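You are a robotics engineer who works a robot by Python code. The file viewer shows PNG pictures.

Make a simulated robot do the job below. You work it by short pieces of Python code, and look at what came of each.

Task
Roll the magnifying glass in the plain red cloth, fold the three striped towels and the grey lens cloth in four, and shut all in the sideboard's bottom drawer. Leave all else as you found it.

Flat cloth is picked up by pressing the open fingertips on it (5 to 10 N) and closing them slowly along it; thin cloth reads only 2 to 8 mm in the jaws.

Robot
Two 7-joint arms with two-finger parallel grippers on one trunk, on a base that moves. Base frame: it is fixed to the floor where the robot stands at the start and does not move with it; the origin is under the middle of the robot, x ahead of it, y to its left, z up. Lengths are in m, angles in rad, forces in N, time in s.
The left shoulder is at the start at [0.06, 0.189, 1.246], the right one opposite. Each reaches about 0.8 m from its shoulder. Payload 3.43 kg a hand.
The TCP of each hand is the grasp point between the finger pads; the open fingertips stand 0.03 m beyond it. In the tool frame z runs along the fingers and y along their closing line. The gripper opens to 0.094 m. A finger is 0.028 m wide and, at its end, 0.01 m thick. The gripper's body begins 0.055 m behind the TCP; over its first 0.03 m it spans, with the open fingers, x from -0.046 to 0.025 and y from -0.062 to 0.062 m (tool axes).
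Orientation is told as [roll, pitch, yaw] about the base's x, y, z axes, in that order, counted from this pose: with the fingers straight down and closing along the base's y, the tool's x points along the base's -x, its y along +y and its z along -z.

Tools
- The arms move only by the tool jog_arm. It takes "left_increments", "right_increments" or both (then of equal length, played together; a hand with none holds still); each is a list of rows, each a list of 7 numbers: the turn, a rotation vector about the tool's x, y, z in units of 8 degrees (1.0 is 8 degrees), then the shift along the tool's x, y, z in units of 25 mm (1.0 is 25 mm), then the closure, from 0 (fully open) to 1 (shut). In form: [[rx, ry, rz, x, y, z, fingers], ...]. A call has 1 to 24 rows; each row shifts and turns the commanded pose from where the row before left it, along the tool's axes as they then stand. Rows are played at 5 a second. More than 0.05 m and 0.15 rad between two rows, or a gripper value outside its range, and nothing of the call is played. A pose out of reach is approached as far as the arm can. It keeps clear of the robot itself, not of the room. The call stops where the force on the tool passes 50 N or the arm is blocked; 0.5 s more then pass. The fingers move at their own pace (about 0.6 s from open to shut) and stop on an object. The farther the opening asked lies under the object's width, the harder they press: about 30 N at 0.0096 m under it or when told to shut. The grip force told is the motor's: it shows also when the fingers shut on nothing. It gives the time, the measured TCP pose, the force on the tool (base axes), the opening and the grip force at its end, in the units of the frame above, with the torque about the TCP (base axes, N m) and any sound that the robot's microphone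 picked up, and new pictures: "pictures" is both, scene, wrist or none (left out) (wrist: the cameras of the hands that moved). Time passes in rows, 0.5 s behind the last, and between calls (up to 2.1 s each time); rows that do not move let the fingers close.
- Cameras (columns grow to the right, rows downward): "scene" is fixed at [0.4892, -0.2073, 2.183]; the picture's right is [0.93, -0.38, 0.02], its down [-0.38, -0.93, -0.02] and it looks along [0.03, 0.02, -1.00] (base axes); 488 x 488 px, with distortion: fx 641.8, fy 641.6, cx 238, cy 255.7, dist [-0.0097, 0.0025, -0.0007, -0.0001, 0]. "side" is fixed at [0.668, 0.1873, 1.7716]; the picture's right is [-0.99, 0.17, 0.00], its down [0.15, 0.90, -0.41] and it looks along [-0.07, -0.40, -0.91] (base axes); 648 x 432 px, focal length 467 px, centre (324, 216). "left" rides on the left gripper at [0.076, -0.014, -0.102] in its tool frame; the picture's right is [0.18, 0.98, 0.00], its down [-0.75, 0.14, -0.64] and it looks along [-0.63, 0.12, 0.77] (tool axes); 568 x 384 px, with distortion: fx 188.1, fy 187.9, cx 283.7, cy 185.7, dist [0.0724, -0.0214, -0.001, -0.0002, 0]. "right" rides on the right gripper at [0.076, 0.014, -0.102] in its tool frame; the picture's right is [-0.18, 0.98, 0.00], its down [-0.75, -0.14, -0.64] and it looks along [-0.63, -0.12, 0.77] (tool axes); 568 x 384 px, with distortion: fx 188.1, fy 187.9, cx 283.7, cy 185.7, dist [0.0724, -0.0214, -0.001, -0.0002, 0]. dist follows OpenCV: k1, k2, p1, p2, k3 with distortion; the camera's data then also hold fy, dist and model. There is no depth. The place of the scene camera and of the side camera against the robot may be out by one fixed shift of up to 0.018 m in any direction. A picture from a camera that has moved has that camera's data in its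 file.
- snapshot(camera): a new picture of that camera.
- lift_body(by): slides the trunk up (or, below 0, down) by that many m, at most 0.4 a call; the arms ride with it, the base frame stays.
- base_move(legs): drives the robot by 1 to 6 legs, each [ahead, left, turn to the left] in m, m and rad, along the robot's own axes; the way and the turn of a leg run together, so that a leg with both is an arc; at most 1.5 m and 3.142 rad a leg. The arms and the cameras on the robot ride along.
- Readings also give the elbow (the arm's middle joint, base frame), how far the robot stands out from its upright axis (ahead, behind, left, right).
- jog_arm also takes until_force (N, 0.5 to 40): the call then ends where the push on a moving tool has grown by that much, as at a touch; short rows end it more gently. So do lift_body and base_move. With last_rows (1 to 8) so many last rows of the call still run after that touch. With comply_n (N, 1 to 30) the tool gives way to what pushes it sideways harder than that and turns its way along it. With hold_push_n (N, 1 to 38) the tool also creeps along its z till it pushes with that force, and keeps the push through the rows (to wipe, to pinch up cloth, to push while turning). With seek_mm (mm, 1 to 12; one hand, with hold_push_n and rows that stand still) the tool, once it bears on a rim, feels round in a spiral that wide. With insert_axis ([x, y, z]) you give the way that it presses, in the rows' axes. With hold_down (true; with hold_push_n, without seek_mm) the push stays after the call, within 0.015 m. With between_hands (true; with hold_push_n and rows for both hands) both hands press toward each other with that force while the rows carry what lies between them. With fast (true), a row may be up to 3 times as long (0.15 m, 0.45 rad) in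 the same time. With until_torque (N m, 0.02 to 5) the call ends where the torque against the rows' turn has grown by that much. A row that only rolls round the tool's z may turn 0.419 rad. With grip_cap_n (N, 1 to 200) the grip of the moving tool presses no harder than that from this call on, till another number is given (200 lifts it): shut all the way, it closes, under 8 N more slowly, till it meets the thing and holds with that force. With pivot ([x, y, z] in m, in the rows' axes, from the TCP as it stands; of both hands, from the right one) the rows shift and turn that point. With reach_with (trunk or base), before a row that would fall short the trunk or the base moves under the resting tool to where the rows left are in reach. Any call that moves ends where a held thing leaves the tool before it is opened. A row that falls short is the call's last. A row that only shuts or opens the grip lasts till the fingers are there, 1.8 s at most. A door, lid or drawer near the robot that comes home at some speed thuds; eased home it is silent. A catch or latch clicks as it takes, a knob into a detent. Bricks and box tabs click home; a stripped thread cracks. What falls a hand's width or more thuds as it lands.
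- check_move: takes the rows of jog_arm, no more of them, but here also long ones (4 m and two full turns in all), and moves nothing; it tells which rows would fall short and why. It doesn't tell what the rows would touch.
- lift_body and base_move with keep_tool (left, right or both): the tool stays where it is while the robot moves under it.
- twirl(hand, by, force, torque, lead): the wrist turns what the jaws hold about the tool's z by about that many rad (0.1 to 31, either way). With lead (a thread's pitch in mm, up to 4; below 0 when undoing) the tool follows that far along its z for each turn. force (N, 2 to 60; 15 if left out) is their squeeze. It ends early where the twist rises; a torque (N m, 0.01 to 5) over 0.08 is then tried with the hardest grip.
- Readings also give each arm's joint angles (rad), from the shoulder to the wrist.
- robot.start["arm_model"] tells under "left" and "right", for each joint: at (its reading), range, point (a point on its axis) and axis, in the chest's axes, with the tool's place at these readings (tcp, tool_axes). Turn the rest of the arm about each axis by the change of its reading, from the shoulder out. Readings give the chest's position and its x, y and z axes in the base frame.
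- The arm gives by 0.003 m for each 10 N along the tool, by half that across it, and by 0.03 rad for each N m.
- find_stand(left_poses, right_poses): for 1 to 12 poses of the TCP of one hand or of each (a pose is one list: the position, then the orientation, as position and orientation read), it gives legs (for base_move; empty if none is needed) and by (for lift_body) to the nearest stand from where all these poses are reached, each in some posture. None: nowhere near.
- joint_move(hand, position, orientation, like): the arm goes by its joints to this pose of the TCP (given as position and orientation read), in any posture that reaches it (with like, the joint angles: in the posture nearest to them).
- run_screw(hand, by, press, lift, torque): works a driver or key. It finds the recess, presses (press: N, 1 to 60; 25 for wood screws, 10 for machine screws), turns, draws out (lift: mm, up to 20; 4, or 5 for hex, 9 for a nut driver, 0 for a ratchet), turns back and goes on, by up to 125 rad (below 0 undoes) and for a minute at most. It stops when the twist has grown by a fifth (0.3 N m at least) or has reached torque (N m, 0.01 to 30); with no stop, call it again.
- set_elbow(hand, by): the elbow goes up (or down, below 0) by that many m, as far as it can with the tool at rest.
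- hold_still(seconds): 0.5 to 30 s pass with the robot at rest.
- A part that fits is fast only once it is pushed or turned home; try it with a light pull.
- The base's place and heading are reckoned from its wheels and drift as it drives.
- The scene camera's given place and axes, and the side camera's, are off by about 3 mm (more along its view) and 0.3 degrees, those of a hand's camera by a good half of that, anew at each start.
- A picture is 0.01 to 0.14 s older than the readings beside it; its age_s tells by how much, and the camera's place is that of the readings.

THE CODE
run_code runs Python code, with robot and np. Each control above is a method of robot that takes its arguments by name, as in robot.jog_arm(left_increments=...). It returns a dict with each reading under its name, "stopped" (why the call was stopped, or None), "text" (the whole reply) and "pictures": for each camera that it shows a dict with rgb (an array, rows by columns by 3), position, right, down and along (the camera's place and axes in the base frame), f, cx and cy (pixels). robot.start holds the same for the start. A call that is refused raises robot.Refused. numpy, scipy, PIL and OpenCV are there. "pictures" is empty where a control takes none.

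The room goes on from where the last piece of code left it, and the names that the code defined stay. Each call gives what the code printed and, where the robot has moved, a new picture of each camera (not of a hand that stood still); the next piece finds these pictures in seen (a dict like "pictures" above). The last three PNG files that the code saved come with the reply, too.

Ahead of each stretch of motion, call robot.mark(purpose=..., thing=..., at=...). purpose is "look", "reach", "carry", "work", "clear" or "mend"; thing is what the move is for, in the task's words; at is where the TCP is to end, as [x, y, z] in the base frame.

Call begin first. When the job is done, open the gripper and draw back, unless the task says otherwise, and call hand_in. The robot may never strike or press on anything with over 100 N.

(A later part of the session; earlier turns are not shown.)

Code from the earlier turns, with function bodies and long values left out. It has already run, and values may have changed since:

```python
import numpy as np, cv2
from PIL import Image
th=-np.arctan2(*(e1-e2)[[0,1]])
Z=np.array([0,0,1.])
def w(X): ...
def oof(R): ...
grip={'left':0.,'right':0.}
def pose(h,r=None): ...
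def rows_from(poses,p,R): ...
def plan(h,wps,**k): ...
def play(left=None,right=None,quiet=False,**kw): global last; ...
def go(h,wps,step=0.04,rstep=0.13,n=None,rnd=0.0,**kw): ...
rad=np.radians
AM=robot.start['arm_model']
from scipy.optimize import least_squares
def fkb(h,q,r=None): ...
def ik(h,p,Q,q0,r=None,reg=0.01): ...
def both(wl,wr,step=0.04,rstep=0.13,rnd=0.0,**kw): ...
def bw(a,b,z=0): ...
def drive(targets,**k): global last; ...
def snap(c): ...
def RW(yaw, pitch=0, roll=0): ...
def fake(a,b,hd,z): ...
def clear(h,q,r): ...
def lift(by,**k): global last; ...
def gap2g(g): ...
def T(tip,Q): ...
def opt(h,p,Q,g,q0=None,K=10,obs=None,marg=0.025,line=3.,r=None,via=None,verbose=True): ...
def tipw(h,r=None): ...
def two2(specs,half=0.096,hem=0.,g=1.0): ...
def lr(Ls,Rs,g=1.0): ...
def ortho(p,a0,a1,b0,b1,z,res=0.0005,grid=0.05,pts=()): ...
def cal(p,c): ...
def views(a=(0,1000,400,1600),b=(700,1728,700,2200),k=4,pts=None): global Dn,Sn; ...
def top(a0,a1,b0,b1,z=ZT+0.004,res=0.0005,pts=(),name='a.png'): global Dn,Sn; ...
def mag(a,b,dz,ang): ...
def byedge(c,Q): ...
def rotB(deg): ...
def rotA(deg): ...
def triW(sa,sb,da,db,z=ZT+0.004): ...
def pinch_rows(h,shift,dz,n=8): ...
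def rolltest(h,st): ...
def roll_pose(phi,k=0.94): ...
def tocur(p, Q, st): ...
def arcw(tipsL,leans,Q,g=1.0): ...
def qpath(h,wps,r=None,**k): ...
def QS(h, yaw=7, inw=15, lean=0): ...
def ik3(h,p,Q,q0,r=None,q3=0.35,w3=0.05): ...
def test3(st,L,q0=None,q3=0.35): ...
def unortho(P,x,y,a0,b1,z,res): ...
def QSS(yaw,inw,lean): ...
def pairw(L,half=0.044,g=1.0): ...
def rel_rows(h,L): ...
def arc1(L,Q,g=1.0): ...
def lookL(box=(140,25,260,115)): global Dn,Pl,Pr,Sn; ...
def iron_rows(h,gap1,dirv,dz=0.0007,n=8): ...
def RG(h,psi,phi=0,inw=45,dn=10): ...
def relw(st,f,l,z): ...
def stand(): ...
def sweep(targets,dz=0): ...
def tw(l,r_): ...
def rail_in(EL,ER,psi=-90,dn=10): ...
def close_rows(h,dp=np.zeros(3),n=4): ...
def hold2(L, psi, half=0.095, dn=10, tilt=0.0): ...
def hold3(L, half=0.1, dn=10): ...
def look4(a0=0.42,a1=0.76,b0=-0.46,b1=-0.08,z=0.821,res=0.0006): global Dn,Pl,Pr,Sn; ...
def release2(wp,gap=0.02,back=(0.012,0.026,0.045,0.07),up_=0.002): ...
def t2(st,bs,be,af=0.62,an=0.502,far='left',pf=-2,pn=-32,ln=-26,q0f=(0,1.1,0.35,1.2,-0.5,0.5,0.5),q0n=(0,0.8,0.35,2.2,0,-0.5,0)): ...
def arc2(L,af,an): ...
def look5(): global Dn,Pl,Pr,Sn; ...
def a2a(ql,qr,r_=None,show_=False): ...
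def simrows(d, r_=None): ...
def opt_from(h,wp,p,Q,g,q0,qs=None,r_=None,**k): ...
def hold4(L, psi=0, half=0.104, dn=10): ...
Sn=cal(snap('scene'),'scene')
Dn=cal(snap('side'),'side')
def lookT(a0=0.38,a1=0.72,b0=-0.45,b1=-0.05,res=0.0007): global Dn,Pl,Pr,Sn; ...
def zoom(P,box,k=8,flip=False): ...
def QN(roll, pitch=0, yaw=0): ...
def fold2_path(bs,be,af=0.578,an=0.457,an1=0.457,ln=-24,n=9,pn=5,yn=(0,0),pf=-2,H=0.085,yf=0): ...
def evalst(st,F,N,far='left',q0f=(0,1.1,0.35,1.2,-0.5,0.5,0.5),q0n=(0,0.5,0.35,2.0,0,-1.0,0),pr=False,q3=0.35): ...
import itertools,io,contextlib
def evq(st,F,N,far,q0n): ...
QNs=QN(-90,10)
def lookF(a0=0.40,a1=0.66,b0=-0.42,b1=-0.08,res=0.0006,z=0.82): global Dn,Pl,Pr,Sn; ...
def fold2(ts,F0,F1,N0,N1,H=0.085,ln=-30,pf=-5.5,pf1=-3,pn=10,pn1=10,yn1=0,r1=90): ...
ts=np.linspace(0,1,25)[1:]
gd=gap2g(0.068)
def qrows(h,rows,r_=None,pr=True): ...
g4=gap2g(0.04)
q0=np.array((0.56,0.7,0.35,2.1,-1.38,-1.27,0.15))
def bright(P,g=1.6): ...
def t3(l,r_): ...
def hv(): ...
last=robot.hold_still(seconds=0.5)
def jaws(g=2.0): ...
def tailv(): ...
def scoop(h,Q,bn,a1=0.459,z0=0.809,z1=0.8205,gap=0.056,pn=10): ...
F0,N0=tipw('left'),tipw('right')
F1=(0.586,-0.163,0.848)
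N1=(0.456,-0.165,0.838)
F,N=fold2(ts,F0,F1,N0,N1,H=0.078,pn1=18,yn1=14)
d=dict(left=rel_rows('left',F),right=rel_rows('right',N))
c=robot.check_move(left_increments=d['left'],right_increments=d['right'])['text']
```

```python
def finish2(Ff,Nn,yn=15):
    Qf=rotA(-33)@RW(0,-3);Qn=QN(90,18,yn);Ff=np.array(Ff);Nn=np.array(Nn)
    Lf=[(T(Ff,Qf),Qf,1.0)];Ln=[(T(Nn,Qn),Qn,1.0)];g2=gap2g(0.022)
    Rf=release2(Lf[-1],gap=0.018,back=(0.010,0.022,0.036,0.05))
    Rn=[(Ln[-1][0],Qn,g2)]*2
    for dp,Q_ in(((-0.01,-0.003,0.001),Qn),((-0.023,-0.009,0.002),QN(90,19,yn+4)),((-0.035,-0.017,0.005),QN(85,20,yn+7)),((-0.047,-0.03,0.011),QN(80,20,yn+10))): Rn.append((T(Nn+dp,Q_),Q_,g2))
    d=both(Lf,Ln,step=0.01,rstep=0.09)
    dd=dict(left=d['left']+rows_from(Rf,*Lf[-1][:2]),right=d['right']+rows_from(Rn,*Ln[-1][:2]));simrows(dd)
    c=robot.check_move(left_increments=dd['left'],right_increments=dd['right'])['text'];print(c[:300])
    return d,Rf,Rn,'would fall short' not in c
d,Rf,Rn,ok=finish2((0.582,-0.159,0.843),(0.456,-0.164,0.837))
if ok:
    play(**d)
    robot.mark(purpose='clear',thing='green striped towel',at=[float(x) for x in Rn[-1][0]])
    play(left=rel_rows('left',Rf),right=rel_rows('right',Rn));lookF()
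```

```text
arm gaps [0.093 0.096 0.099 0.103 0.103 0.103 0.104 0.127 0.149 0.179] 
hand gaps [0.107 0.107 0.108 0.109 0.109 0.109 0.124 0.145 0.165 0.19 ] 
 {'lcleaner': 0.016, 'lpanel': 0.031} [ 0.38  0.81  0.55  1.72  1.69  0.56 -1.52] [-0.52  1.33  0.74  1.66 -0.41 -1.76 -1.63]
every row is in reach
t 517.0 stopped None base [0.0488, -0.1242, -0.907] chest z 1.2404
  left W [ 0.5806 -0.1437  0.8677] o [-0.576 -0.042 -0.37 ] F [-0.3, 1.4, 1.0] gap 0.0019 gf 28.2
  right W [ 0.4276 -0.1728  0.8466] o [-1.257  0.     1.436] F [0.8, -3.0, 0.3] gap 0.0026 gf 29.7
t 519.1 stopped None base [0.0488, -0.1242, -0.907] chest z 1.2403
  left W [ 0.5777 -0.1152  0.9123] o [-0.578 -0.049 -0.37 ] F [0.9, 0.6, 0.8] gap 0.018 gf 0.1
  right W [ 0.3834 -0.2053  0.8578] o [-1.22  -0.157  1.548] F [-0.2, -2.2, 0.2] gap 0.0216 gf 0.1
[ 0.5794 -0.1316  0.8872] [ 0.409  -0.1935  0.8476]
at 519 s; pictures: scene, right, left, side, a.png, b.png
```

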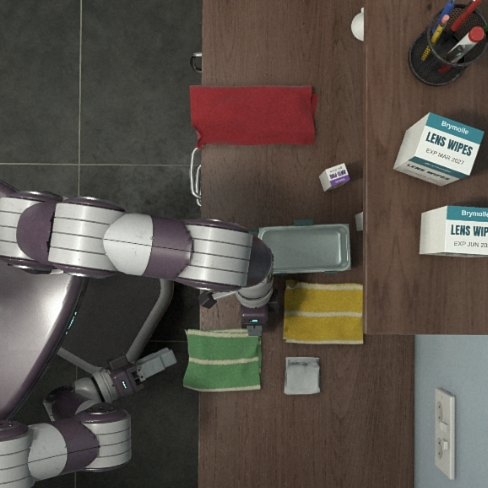

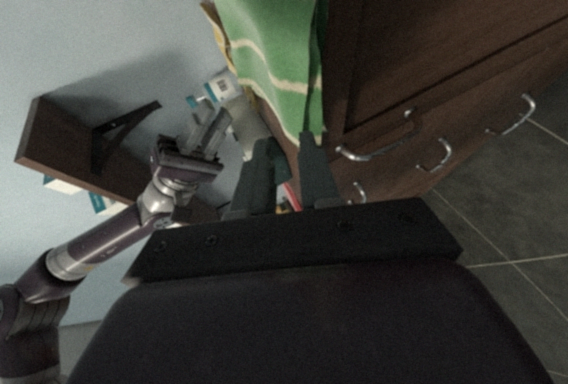

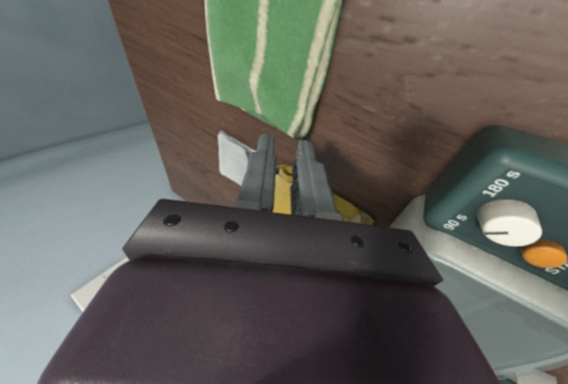

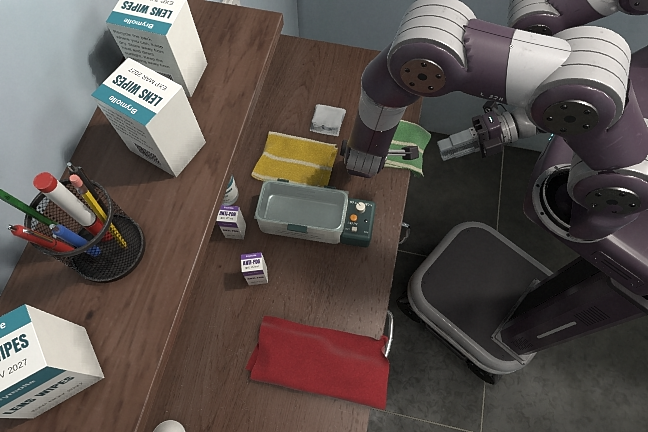

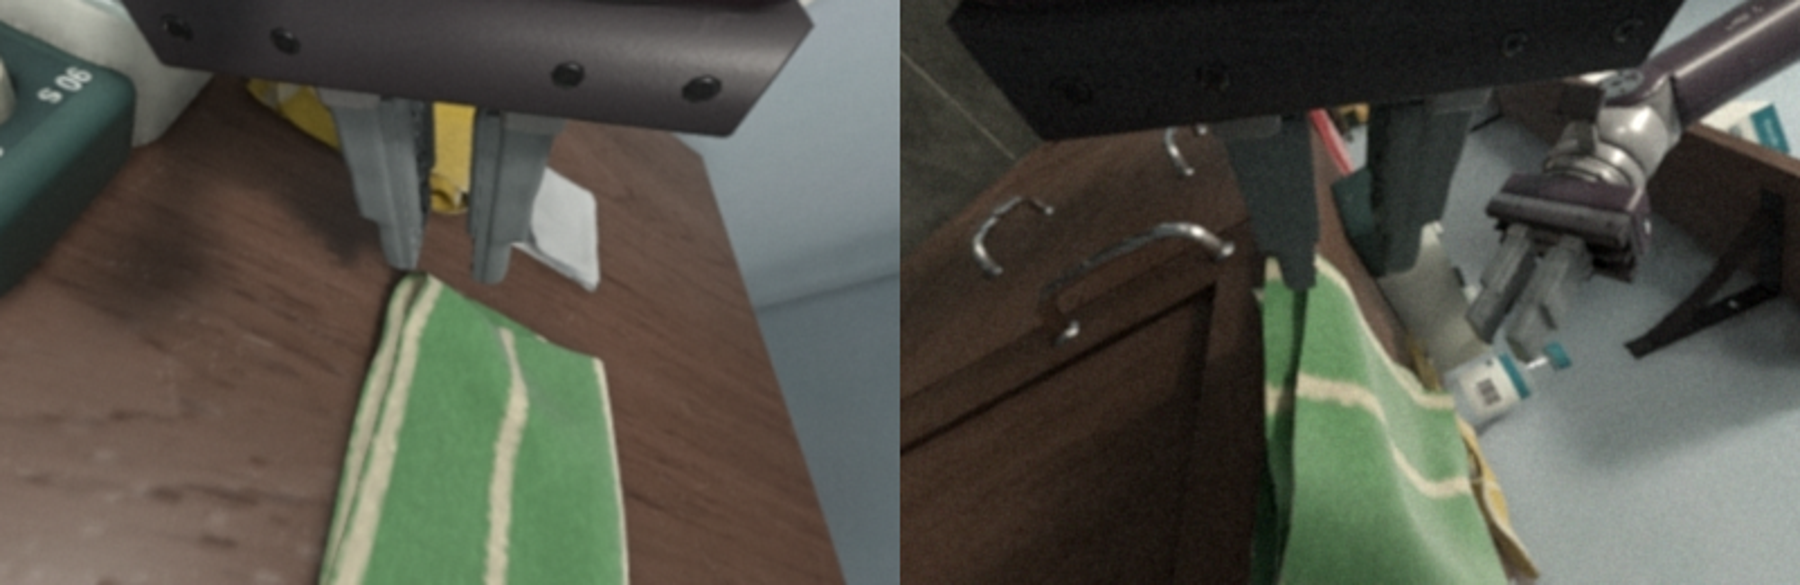

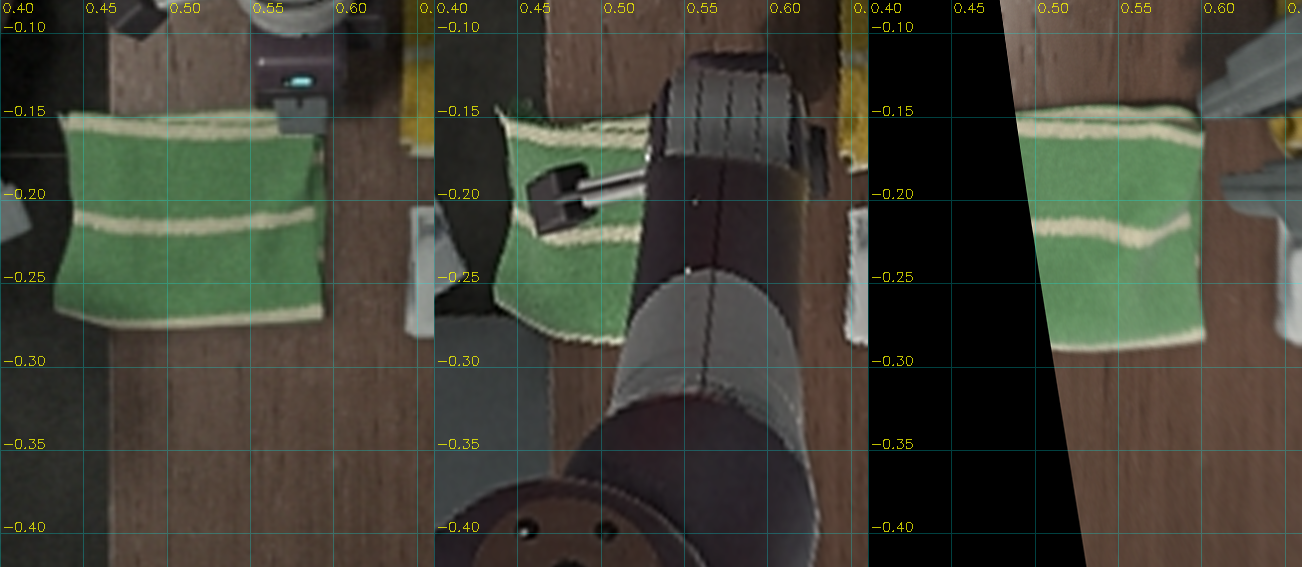

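```python
Qa=RW(0,9)
La=[(T((0.555,-0.175,0.885),rotA(-12)@Qa),rotA(-12)@Qa,gd),(T((0.525,-0.206,0.86),Qa),Qa,gd),(T((0.524,-0.206,0.834),Qa),Qa,gd)]
Ld=[(T((0.524,-0.206,0.825),Qa),Qa,gd),(T((0.531,-0.104,0.825),Qa),Qa,gd)]
rows=plan('left',La+Ld,step=0.025);simrows(dict(left=rows));q_=qrows('left',rows,pr=False);print(q_[:,5].round(2))
c=robot.check_move(left_increments=rows)['text'];print(c[:300])
```

```text
arm gaps [0.173 0.166 0.156 0.141 0.112 0.097 0.096 0.111 0.126 0.142 0.15 ] 
hand gaps [0.179 0.172 0.163 0.145 0.125 0.106 0.097 0.106 0.115 0.126 0.14 ] 
 {'lcleaner': 0.022, 'lpanel': 0.042} [0.1  1.11 0.17 1.79 0.27 0.23 0.14] [-0.54  1.32  0.76  1.65 -0.38 -1.77 -1.63]
[0.56 0.45 0.38 0.37 0.37 0.38 0.39 0.36 0.32 0.29 0.25 0.23]
every row is in reach
at 519 s; pictures: scene, side
```

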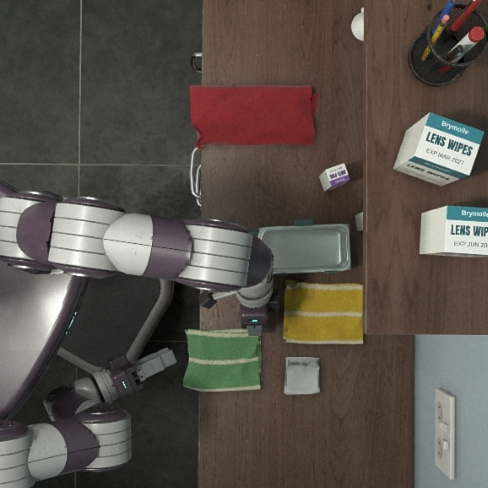

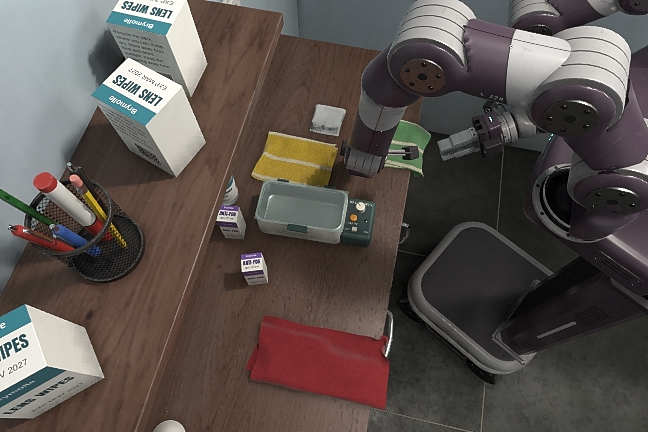

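```python
robot.mark(purpose='carry',thing='folded green towel',at=[float(x) for x in Ld[-1][0]])
go('left',La,step=0.025,rstep=0.11,rnd=0.015)
go('left',[(T((0.524,-0.206,0.82),Qa),Qa,gd)],step=0.003,until_force=3);print(tipw('left'))
z0=tipw('left')[2]-0.0007
go('left',[(T((0.530,-0.19,z0),Qa),Qa,gd),(T((0.531,-0.105,z0),Qa),Qa,gd)],step=0.014,hold_push_n=3.5);lookF(a0=0.40,a1=0.70,b0=-0.30,b1=0.02)
```

```text
t 521.2 stopped None base [0.0488, -0.1242, -0.907] chest z 1.2405
  left W [ 0.5288 -0.2068  0.8636] o [ 0.002  0.16  -0.393] F [0.5, 0.4, -0.4] gap 0.0677 gf 0.0
t 523.0 stopped stopped in row 5 (left hand): the force on the tool changed by as much as was asked; the commanded pose now lies on the row's line, as far along as the tool got base [0.0488, -0.1242, -0.907] chest z 1.2404
  left W [ 0.5286 -0.206   0.8556] o [ 0.003  0.154 -0.402] F [0.2, 0.8, 2.0] gap 0.0677 gf 0.1
[ 0.524  -0.2059  0.826 ]
t 525.0 stopped None base [0.0488, -0.1242, -0.907] chest z 1.2404
  left W [ 0.5352 -0.1048  0.8554] o [-0.009  0.154 -0.393] F [-0.2, -0.2, 3.1] gap 0.0677 gf 0.0
[ 0.5306 -0.1051  0.8258] [ 0.409  -0.1938  0.8477]
at 525 s; pictures: scene, left, side, a.png, b.png
```

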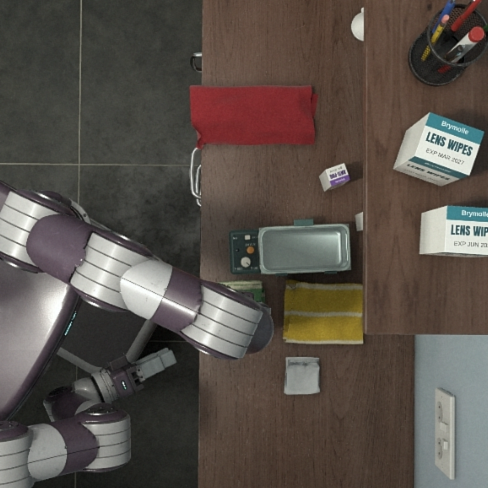

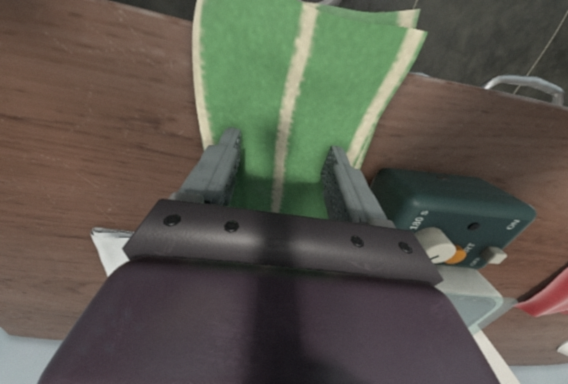

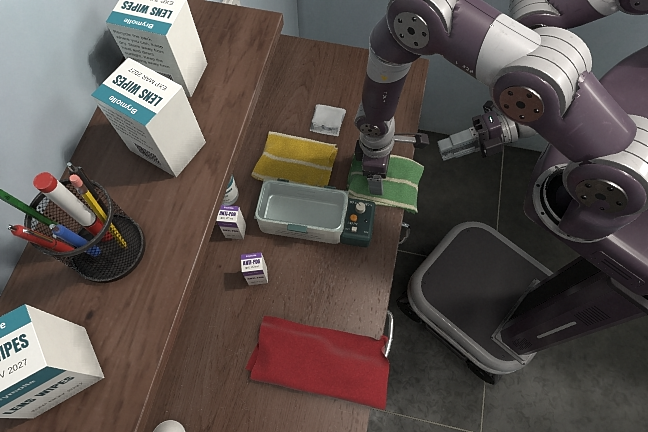

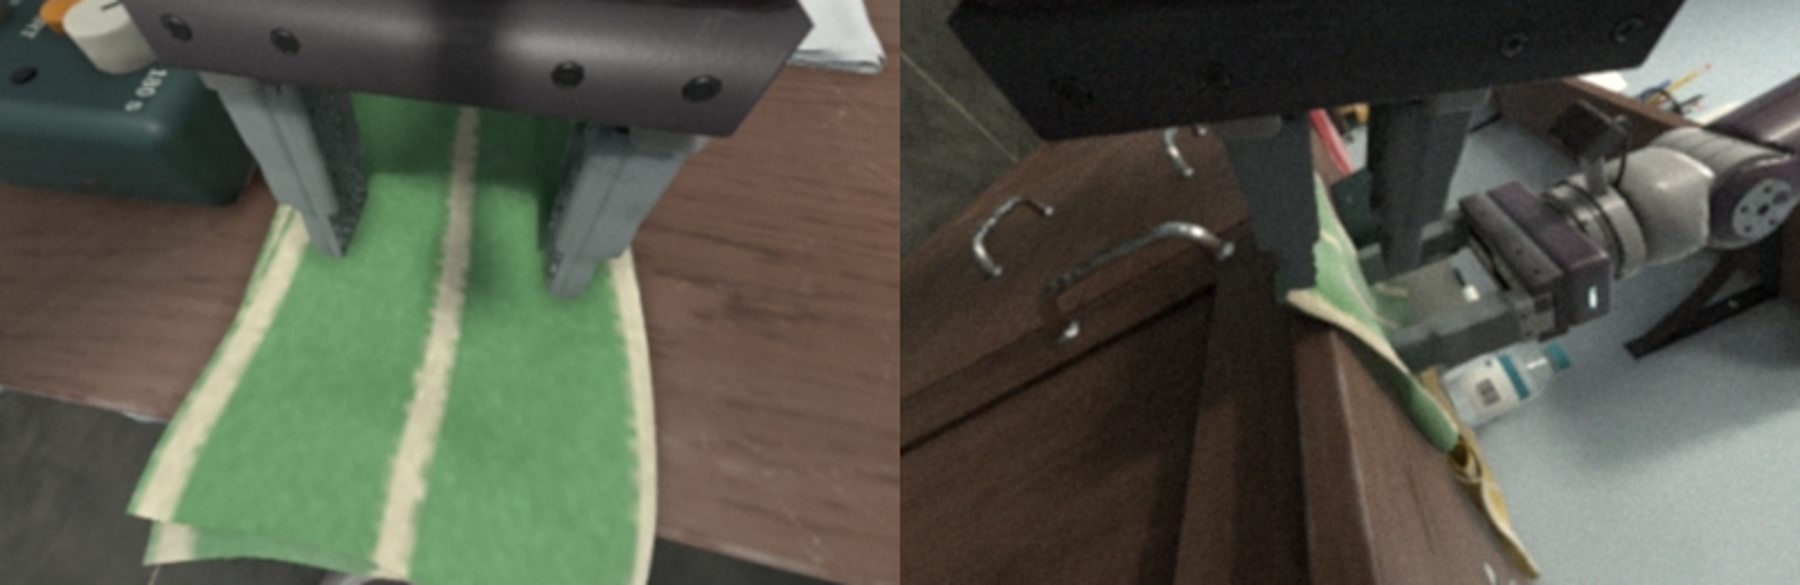

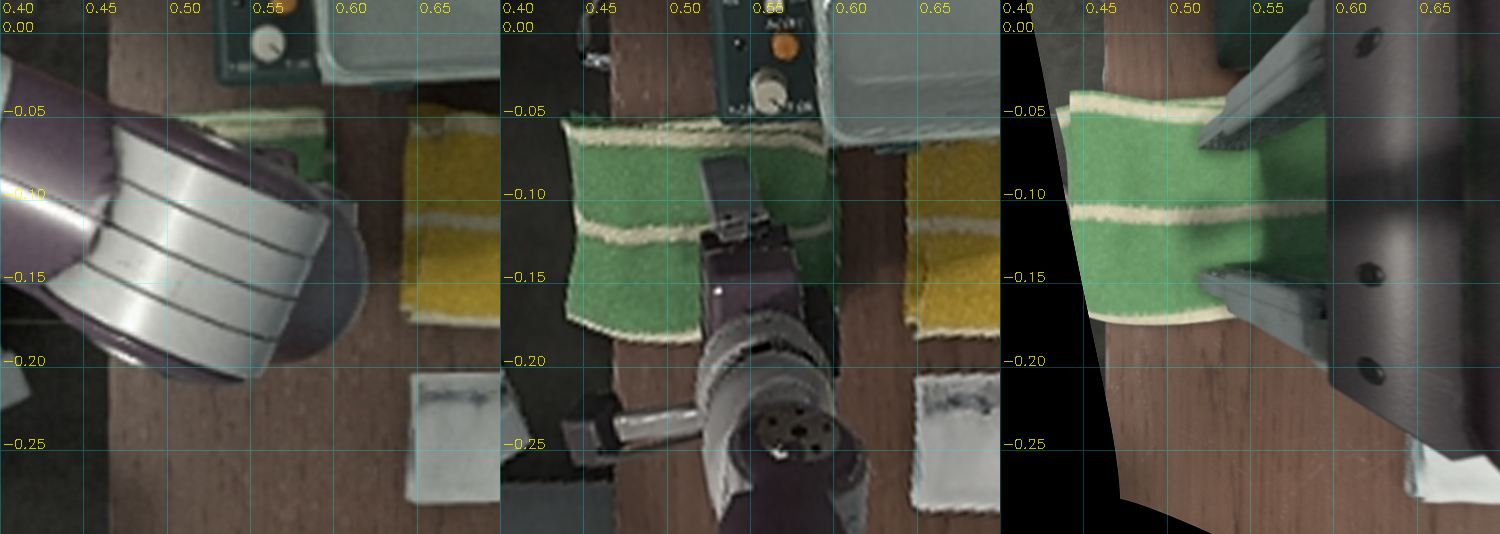

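```python
def evrail(st,pr=False):
    r_=fake(*st);out=[];cl={};err=0
    for h,sg in(('left',1),('right',-1)):
        q=np.array((0.56,0.7,0.35,2.1,-1.38,-1.27,0.15));Qs=[]
        L=[((0.37+sg*0.18,-0.635,1.20),RG(h,-90,10)),((0.37+sg*0.088,-0.745,1.19),RG(h,-90,0)),((0.36+sg*0.097,-0.62,1.225),RG(h,-90,30)),(relw(st,0.36,sg*0.097,1.26),RG(h,st[2],56))]
        for tip,Q in L:
            q,e1_,e2_=ik3(h,T(tip,Q),Q,q,r_);err=max(err,e1_,e2_/10);Qs.append(q)
            for k,v in clear(h,q,r_).items():cl[h[0]+k]=min(cl.get(h[0]+k,9),v)
        Qs=np.array(Qs);lo,hi=np.array(AM[h]['range']).T;out.append(np.minimum(Qs-lo,hi-Qs).min(0).round(2)[[1,3,4,5]])
        if pr:print(Qs.round(2))
    print(st,'err',round(err,3),out,{k:v for k,v in cl.items() if v<0.06 and 'rail' not in k})
for st in itertools.product((0.14,),(-0.12,-0.18,-0.24),(-55,-65,-75,-90),(1.37,)): evrail(st)
```

```text
(0.14, -0.12, -55, 1.37) err 0.011 [array([0.42, 0.2 , 0.88, 0.56]), array([0.43, 0.16, 1.  , 0.49])] {}
(0.14, -0.12, -65, 1.37) err 0.0 [array([0.42, 0.07, 0.92, 0.61]), array([0.43, 0.25, 1.  , 0.55])] {}
(0.14, -0.12, -75, 1.37) err 0.0 [array([0.42, 0.28, 0.93, 0.61]), array([0.43, 0.28, 1.  , 0.64])] {}
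(0.14, -0.12, -90, 1.37) err 0.0 [array([0.42, 0.28, 0.91, 0.58]), array([0.43, 0.28, 1.  , 0.78])] {}
(0.14, -0.18, -55, 1.37) err 0.0 [array([0.42, 0.28, 0.91, 0.59]), array([0.43, 0.02, 1.  , 0.29])] {}
(0.14, -0.18, -65, 1.37) err 0.0 [array([0.42, 0.28, 0.93, 0.6 ]), array([0.43, 0.05, 1.  , 0.33])] {}
(0.14, -0.18, -75, 1.37) err 0.0 [array([0.42, 0.28, 0.92, 0.59]), array([0.43, 0.16, 1.  , 0.44])] {}
(0.14, -0.18, -90, 1.37) err 0.0 [array([0.42, 0.28, 0.87, 0.57]), array([0.43, 0.28, 1.  , 0.61])] {}
(0.14, -0.24, -55, 1.37) err 0.0 [array([0.42, 0.28, 0.9 , 0.58]), array([0.4 , 0.02, 1.  , 0.08])] {}
(0.14, -0.24, -65, 1.37) err 0.0 [array([0.42, 0.28, 0.9 , 0.59]), array([0.43, 0.02, 1.  , 0.09])] {}
(0.14, -0.24, -75, 1.37) err 0.0 [array([0.42, 0.28, 0.88, 0.58]), array([0.43, 0.02, 1.  , 0.19])] {}
(0.14, -0.24, -90, 1.37) err 0.0 [array([0.42, 0.28, 0.8 , 0.56]), array([0.43, 0.14, 1.  , 0.4 ])] {}
at 525 s; pictures: none, as the robot has not moved
```

```python
evrail((0.125,-0.15,-74,1.37))
st=stand();psi=st[2]
p,Q=pose('left');wp=(p+Z*0.04,Q,grip['left'])
Ql,Qr=RG('left',psi,10),RG('right',psi,10)
pl,pr_=T(relw(st,0.47,0.19,1.07),Ql),T(relw(st,0.45,-0.13,1.07),Qr)
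Ll=[wp]+opt_from('left',wp,pl,Ql,g4,q0,K=13,marg=0.04)
Lr=opt('right',pr_,Qr,g4,q0=q0,K=14,marg=0.04)
d=both(Ll,Lr,step=0.035,rstep=0.12);print(len(d['left']));simrows(d);q_=qrows('left',d['left'],pr=False);print(np.abs(np.diff(q_,axis=0)).max())
c=robot.check_move(left_increments=d['left'][:24],right_increments=d['right'][:24])['text'];print(c[:300])
```

```text
(0.125, -0.15, -74, 1.37) err 0.0 [array([0.42, 0.28, 0.9 , 0.58]), array([0.43, 0.26, 1.  , 0.54])] {}
left end [ 0.58  0.83  0.14  2.17 -1.39 -1.27  0.13] err 0.0 off line 0.01 clear {'sb': 0.041, 'cleaner': 0.043, 'panel': 0.029}
right end [ 0.42  0.6   0.51  2.12 -1.21 -1.31  0.04] err 0.0 off line 0.005 clear {'sb': 0.059}
17
arm gaps [0.168 0.18  0.189 0.2   0.212 0.223 0.227 0.228 0.228 0.228 0.228 0.228
 0.228 0.228 0.228 0.228 0.228] 
hand gaps [0.153 0.16  0.169 0.183 0.2   0.211 0.223 0.234 0.243 0.252 0.263 0.275
 0.29  0.306 0.322 0.34  0.361] 
 {'lcleaner': 0.048} [ 0.58  0.86  0.07  2.21 -1.39 -1.27  0.12] [ 0.42  0.7   0.34  2.22 -1.2  -1.32  0.01]
0.23348410750713744
left hand would fall short: row 15, 16, 17 (row 15: joint 3, 6 at its end (1 is at the shoulder); short by 0.003 m and 0.035 rad; another posture of the arm reaches the last pose; with reach_with the robot looks for a place from which the rows are in reach)
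at 525 s; pictures: scene, side
```

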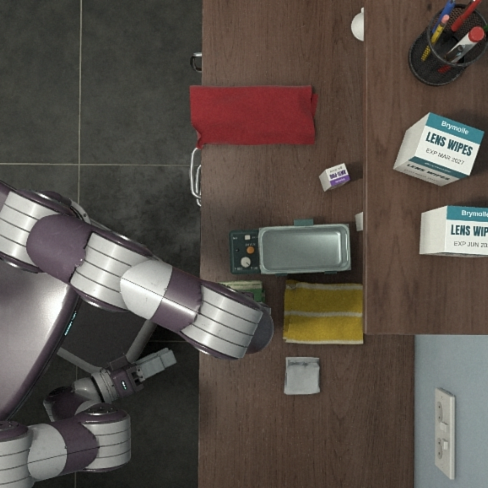

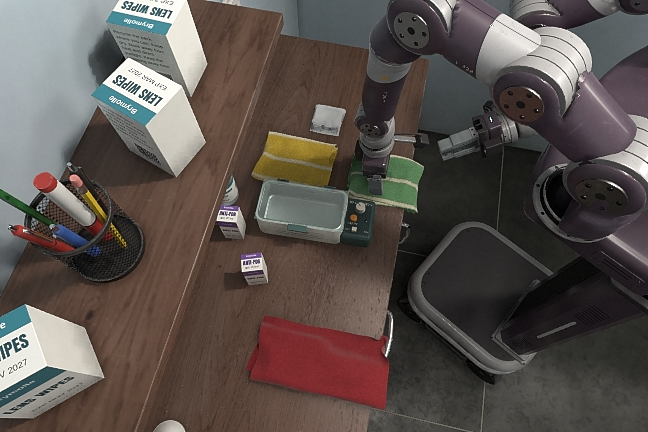

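```python
def jpath(h,qa,qb,n,g0,g1,r_=None):
    r_=r_ or last;out=[]
    for t in np.linspace(0,1,n+1)[1:]:
        p_,Q_=fkb(h,qa+(qb-qa)*t,r_)[:2];out.append((p_,Q_,g0+(g1-g0)*t))
    return out
qa=ik('left',wp[0],wp[1],np.array(last['left_joint angles']))[0];qe=ik('left',pl,Ql,np.array([0.58,0.8,0.2,2.15,-1.39,-1.27,0.12]))[0]
print(qa.round(2),qe.round(2))
for f5 in(0.0,0.15,0.3):
    qm=qa+(qe-qa)*0.33;qm[4]=qa[4]+(qe[4]-qa[4])*f5;qm[5]=-0.42
    Ll=[wp]+jpath('left',qa,qm,5,gd,gd)+jpath('left',qm,qe,9,gd,g4);Ll[-1]=(pl,Ql,g4)
    d=both(Ll,Lr,step=0.04,rstep=0.14)
    c=robot.check_move(left_increments=d['left'][:24],right_increments=d['right'][:24])['text'];print(f5,len(d['left']),c[:200])
    if 'would fall short' not in c: break
simrows(d);print(np.array([w(x[0]+0.03*x[1][:,2]) for x in Ll]).round(3))
```

```text
[0.1  1.01 0.11 1.91 0.27 0.26 0.15] [ 0.58  0.8   0.19  2.14 -1.39 -1.27  0.14]
0.0 17 every row is in reach
arm gaps [0.169 0.185 0.199 0.212 0.222 0.225 0.227 0.228 0.228 0.228 0.228 0.228
 0.228 0.228 0.228 0.228 0.228] 
hand gaps [0.156 0.17  0.19  0.214 0.243 0.27  0.291 0.308 0.326 0.335 0.338 0.342
 0.348 0.349 0.35  0.354 0.361] 
 {} [ 0.58  0.8   0.19  2.14 -1.39 -1.27  0.14] [ 0.42  0.7   0.34  2.22 -1.2  -1.32  0.01]
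[[ 0.531 -0.105  0.866]
 [ 0.562 -0.098  0.866]
 [ 0.593 -0.088  0.87 ]
 [ 0.624 -0.077  0.878]
 [ 0.653 -0.064  0.89 ]
 [ 0.68  -0.049  0.905]
 [ 0.696 -0.052  0.919]
 [ 0.707 -0.061  0.934]
 [ 0.711 -0.074  0.95 ]
 [ 0.709 -0.09   0.967]
 [ 0.7   -0.108  0.986]
 [ 0.684 -0.125  1.005]
 [ 0.66  -0.14   1.025]
 [ 0.631 -0.152  1.047]
 [ 0.596 -0.159  1.07 ]]
at 525 s; pictures: scene, side
```

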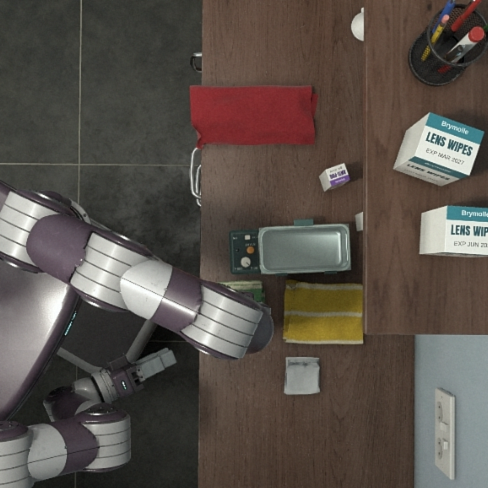

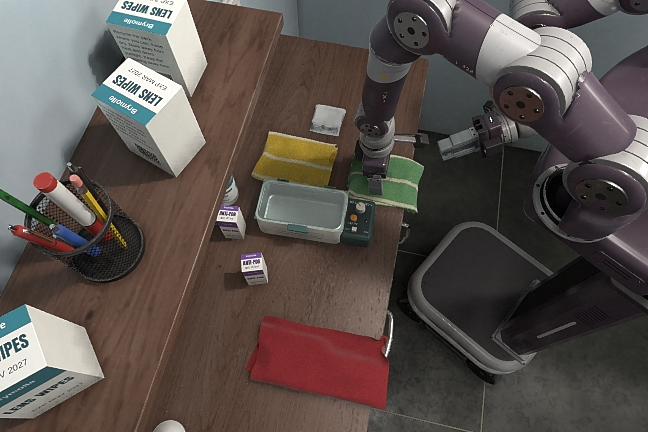

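```python
def wpath(h,qa,sched,r_=None):
    # sched: list of (tip in W, (q5,q6,q7), grip); the arm's first four joints are solved for the tip
    r_=r_ or last;q=np.array(qa,float);out=[]
    for tip,qw,g in sched:
        def f(x):
            p_,Q_=fkb(h,np.r_[x,qw],r_)[:2];return np.r_[(w(p_+0.03*Q_[:,2])-tip)*10,0.02*(x-q[:4])]
        q=np.r_[least_squares(f,q[:4]).x,qw];p_,Q_=fkb(h,q,r_)[:2];out.append((p_,Q_,g))
    return out
def cross(h,wp,qa,pe,Qe,qe,ge,f5=0.0,n=14,tm=0.36,q6m=-0.42):
    ta=w(wp[0]+0.03*wp[1][:,2]);te=w(pe+0.03*Qe[:,2]);S_=[]
    for t in np.linspace(0,1,n+1)[1:]:
        q5=np.interp(t,[0,tm,1],[qa[4],qa[4]+(qe[4]-qa[4])*f5,qe[4]]);q6=np.interp(t,[0,tm,1],[qa[5],q6m,qe[5]]);q7=np.interp(t,[0,tm,1],[qa[6],qa[6]+(qe[6]-qa[6])*f5,qe[6]])
        S_.append((ta+(te-ta)*t,(q5,q6,q7),wp[2]+(ge-wp[2])*t))
    L=wpath(h,qa,S_);L[-1]=(pe,Qe,ge);return L
for f5 in(0.1,0.0,0.2):
    Ll=[wp]+cross('left',wp,qa,pl,Ql,qe,g4,f5)
    d=both(Ll,Lr,step=0.04,rstep=0.14)
    c=robot.check_move(left_increments=d['left'][:24],right_increments=d['right'][:24])['text'];print(f5,len(d['left']),c[:200])
    if 'would fall short' not in c: break
simrows(d);print(np.array([w(x[0]+0.03*x[1][:,2]) for x in Ll]).round(3)[::3]);qrows('left',d['left']);
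```

```text
0.1 15 every row is in reach
arm gaps [0.17  0.178 0.184 0.195 0.212 0.224 0.228 0.228 0.228 0.228 0.228 0.228
 0.228 0.228 0.228] 
hand gaps [0.155 0.156 0.163 0.174 0.187 0.199 0.214 0.226 0.239 0.254 0.272 0.292
 0.315 0.337 0.361] 
 {} [ 0.58  0.79  0.21  2.13 -1.39 -1.27  0.14] [ 0.42  0.7   0.34  2.22 -1.2  -1.32  0.01]
[[ 0.531 -0.105  0.866]
 [ 0.545 -0.117  0.91 ]
 [ 0.559 -0.128  0.953]
 [ 0.573 -0.14   0.997]
 [ 0.587 -0.151  1.041]]
[[ 0.1   1.12  0.13  1.83  0.33  0.21  0.08]
 [ 0.1   1.02  0.11  1.91  0.27  0.26  0.15]
 [ 0.07  0.94  0.12  2.    0.24  0.12  0.15]
 [ 0.04  0.85  0.16  2.08  0.21 -0.03  0.14]
 [ 0.02  0.78  0.19  2.16  0.16 -0.18  0.15]
 [ 0.01  0.71  0.22  2.23  0.12 -0.35  0.15]
 [ 0.03  0.67  0.24  2.28  0.   -0.46  0.15]
 [ 0.08  0.64  0.25  2.32 -0.16 -0.55  0.15]
 [ 0.15  0.61  0.26  2.35 -0.33 -0.65  0.16]
 [ 0.23  0.6   0.26  2.36 -0.51 -0.75  0.16]
 [ 0.31  0.61  0.26  2.36 -0.68 -0.85  0.16]
 [ 0.39  0.63  0.26  2.35 -0.84 -0.95  0.15]
 [ 0.46  0.66  0.25  2.31 -1.   -1.04  0.15]
 [ 0.51  0.7   0.24  2.26 -1.14 -1.12  0.15]
 [ 0.55  0.74  0.23  2.2  -1.27 -1.2   0.15]
 [ 0.58  0.79  0.21  2.13 -1.39 -1.27  0.14]]
at 525 s; pictures: scene, side
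```

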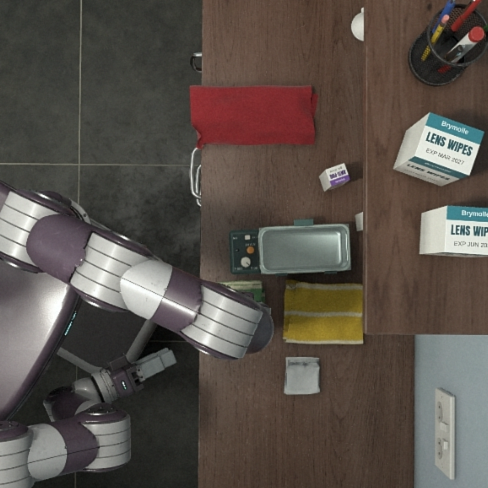

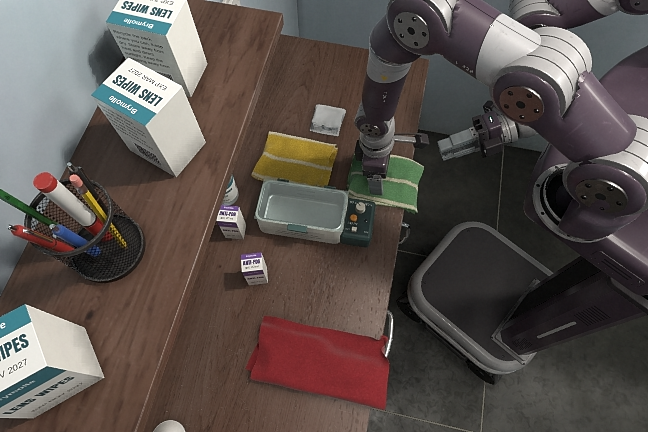

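```python
robot.mark(purpose='reach',thing='beige striped towel',at=[float(x) for x in bw(0.37,-0.74,1.19)])
play(**d);print(last['left_joint angles'],last['right_joint angles'])
sweep([(0.125,-0.15,th+rad(-74))],dz=0.0);sweep([(0.125,-0.15,th+rad(-74))],dz=0.13)
top(0.40,0.84,-0.30,0.02,res=0.0006)
```

```text
t 528.5 stopped None base [0.0488, -0.1242, -0.907] chest z 1.2404
  left W [ 0.5899 -0.1322  1.0767] o [-0.41  -1.239 -1.293] F [0.8, 0.5, 2.2] gap 0.0396 gf 0.1
  right W [ 0.3952 -0.4374  1.0788] o [ 0.389 -1.243 -0.503] F [-0.3, -2.4, 0.3] gap 0.0391 gf 0.1
[0.579, 0.766, 0.255, 2.1, -1.4, -1.265, 0.157] [0.412, 0.672, 0.38, 2.208, -1.196, -1.312, 0.01]
{'lshelf': 0.087, 'base-sb': 0.048}
{'lshelf': 0.073, 'base-sb': 0.048}
at 528 s; pictures: scene, right, left, side, a.png
```

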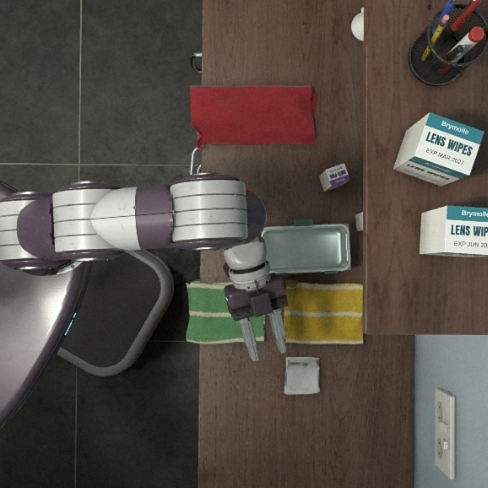

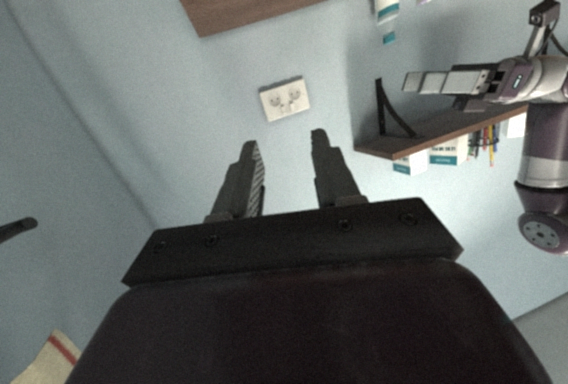

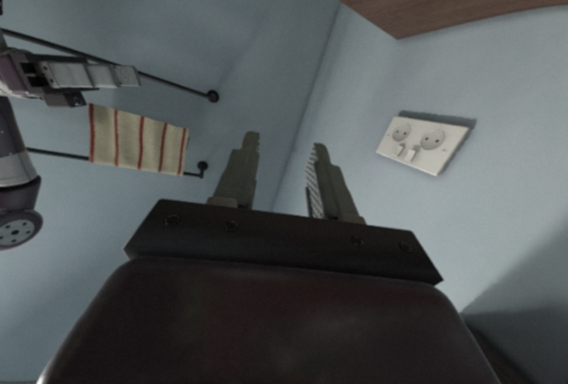

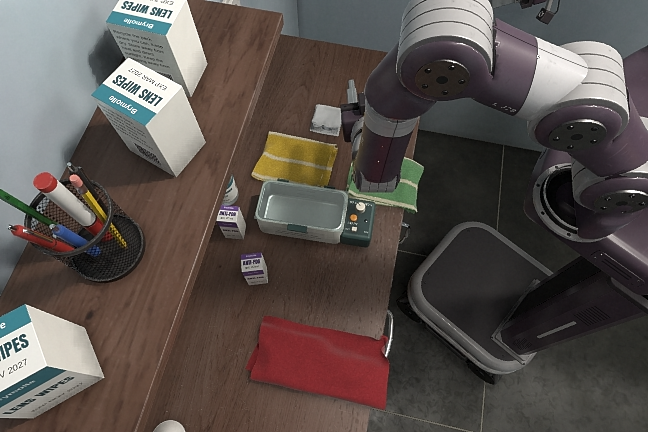

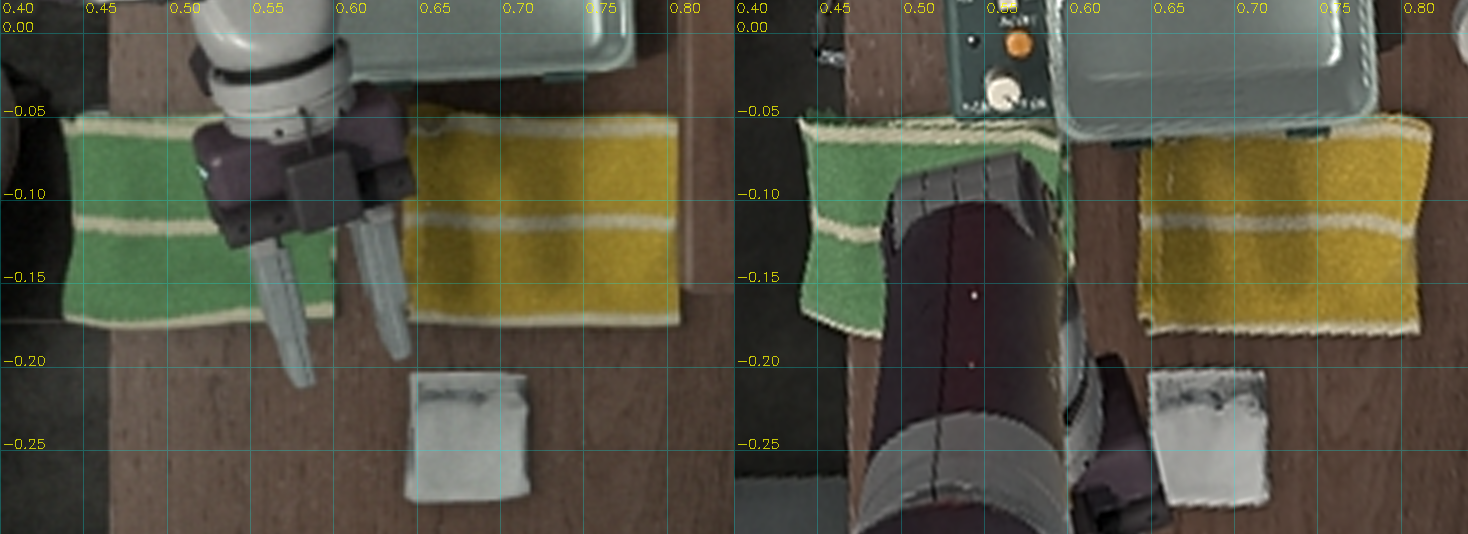

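```python
S0=robot.start['pictures']['scene'];D0=robot.start['pictures']['side']
Image.fromarray(np.vstack([np.hstack([zoom(P,(220,140,380,290),k=4) for P in(S0,Sn)]),np.hstack([zoom(P,(210,170,370,300),k=4) for P in(D0,Dn)])])).save('a.png')
```

```text
at 528 s; pictures: a.png
```

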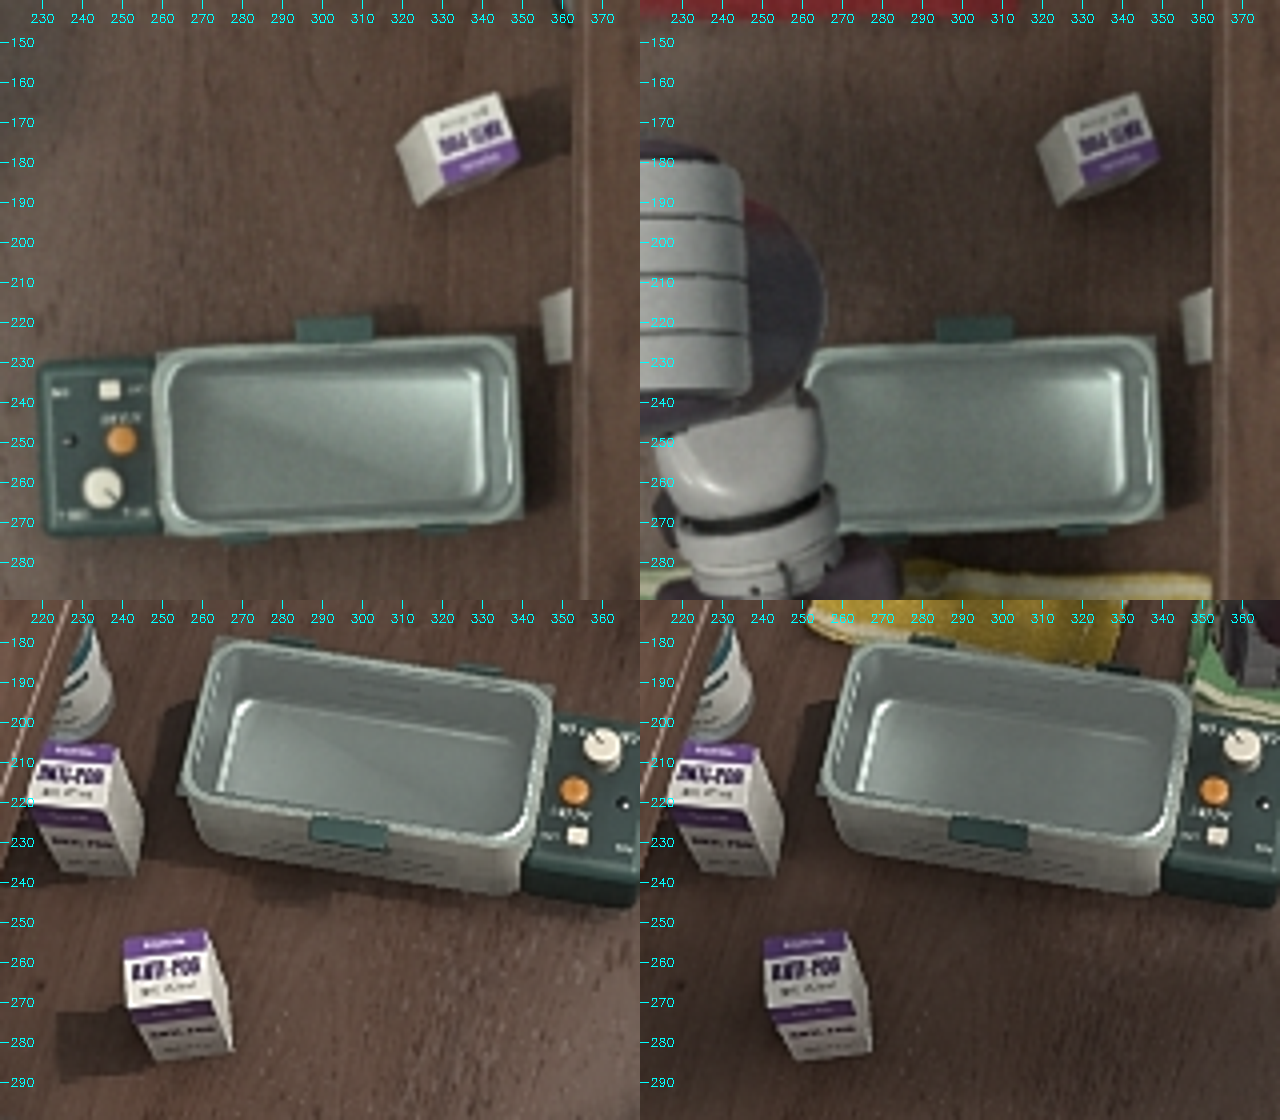

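```python
drive([(0.12,-0.15,th+rad(-74))]);lift(0.13)
Ql,Qr=RG('left',-90,10),RG('right',-90,10)
d=both([(T((0.545,-0.63,1.20),Ql),Ql,g4)],[(T((0.195,-0.635,1.20),Qr),Qr,g4)],step=0.025,rstep=0.1);simrows(d)
c=robot.check_move(left_increments=d['left'],right_increments=d['right'])['text'];print(c[:200])
if 'would fall short' not in c: play(**d)
Pr=snap('right');Pl=snap('left')
Image.fromarray(np.hstack([zoom(bright(Pl,1.4),(150,20,400,250),k=3),zoom(bright(Pr,1.4),(200,20,450,250),k=3)])).save('a.png')
print(tipw('left'),tipw('right'))
```

```text
[[ 0.0609 -0.013  -0.7823]]
t 530.8 stopped None base [0.0517, -0.1906, -1.686] chest z 1.2405
  left W [ 0.4491 -0.5255  1.0773] o [-0.41  -1.239 -2.067] F [1.2, -0.8, 1.9] gap 0.0396 gf 0.0
  right W [ 0.0962 -0.6067  1.0789] o [ 0.386 -1.246 -1.276] F [-2.0, -1.4, 0.1] gap 0.0391 gf 0.1
base W [ 0.1215 -0.1557] -1.2882509210009516
t 532.9 stopped None base [0.0518, -0.1905, -1.684] chest z 1.3702
  left W [ 0.4497 -0.5255  1.206 ] o [-0.412 -1.239 -2.065] F [1.3, -0.3, 2.2] gap 0.0396 gf 0.0
  right W [ 0.0973 -0.6073  1.208 ] o [ 0.386 -1.245 -1.272] F [-1.8, -1.4, 0.2] gap 0.0391 gf 0.1
arm gaps [0.228 0.228 0.228 0.228 0.228 0.228] 
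hand gaps [0.364 0.366 0.356 0.347 0.338 0.325] 
 {} [ 0.6   1.21 -0.06  1.32 -1.86 -1.42  0.8 ] [-0.05  0.65  0.44  2.27 -0.47 -1.46  0.03]
every row is in reach
t 534.7 stopped None base [0.0518, -0.1905, -1.684] chest z 1.3702
  left W [ 0.5661 -0.6093  1.2102] o [-0.384 -1.25  -2.382] F [0.8, -0.8, 1.4] gap 0.0396 gf 0.0
  right W [ 0.1739 -0.6141  1.2091] o [ 0.414 -1.25  -1.583] F [-1.9, -1.5, 0.6] gap 0.0391 gf 0.0
[ 0.5452 -0.6289  1.2014] [ 0.1949 -0.6337  1.2004]
at 535 s; pictures: scene, right, left, side, a.png
```

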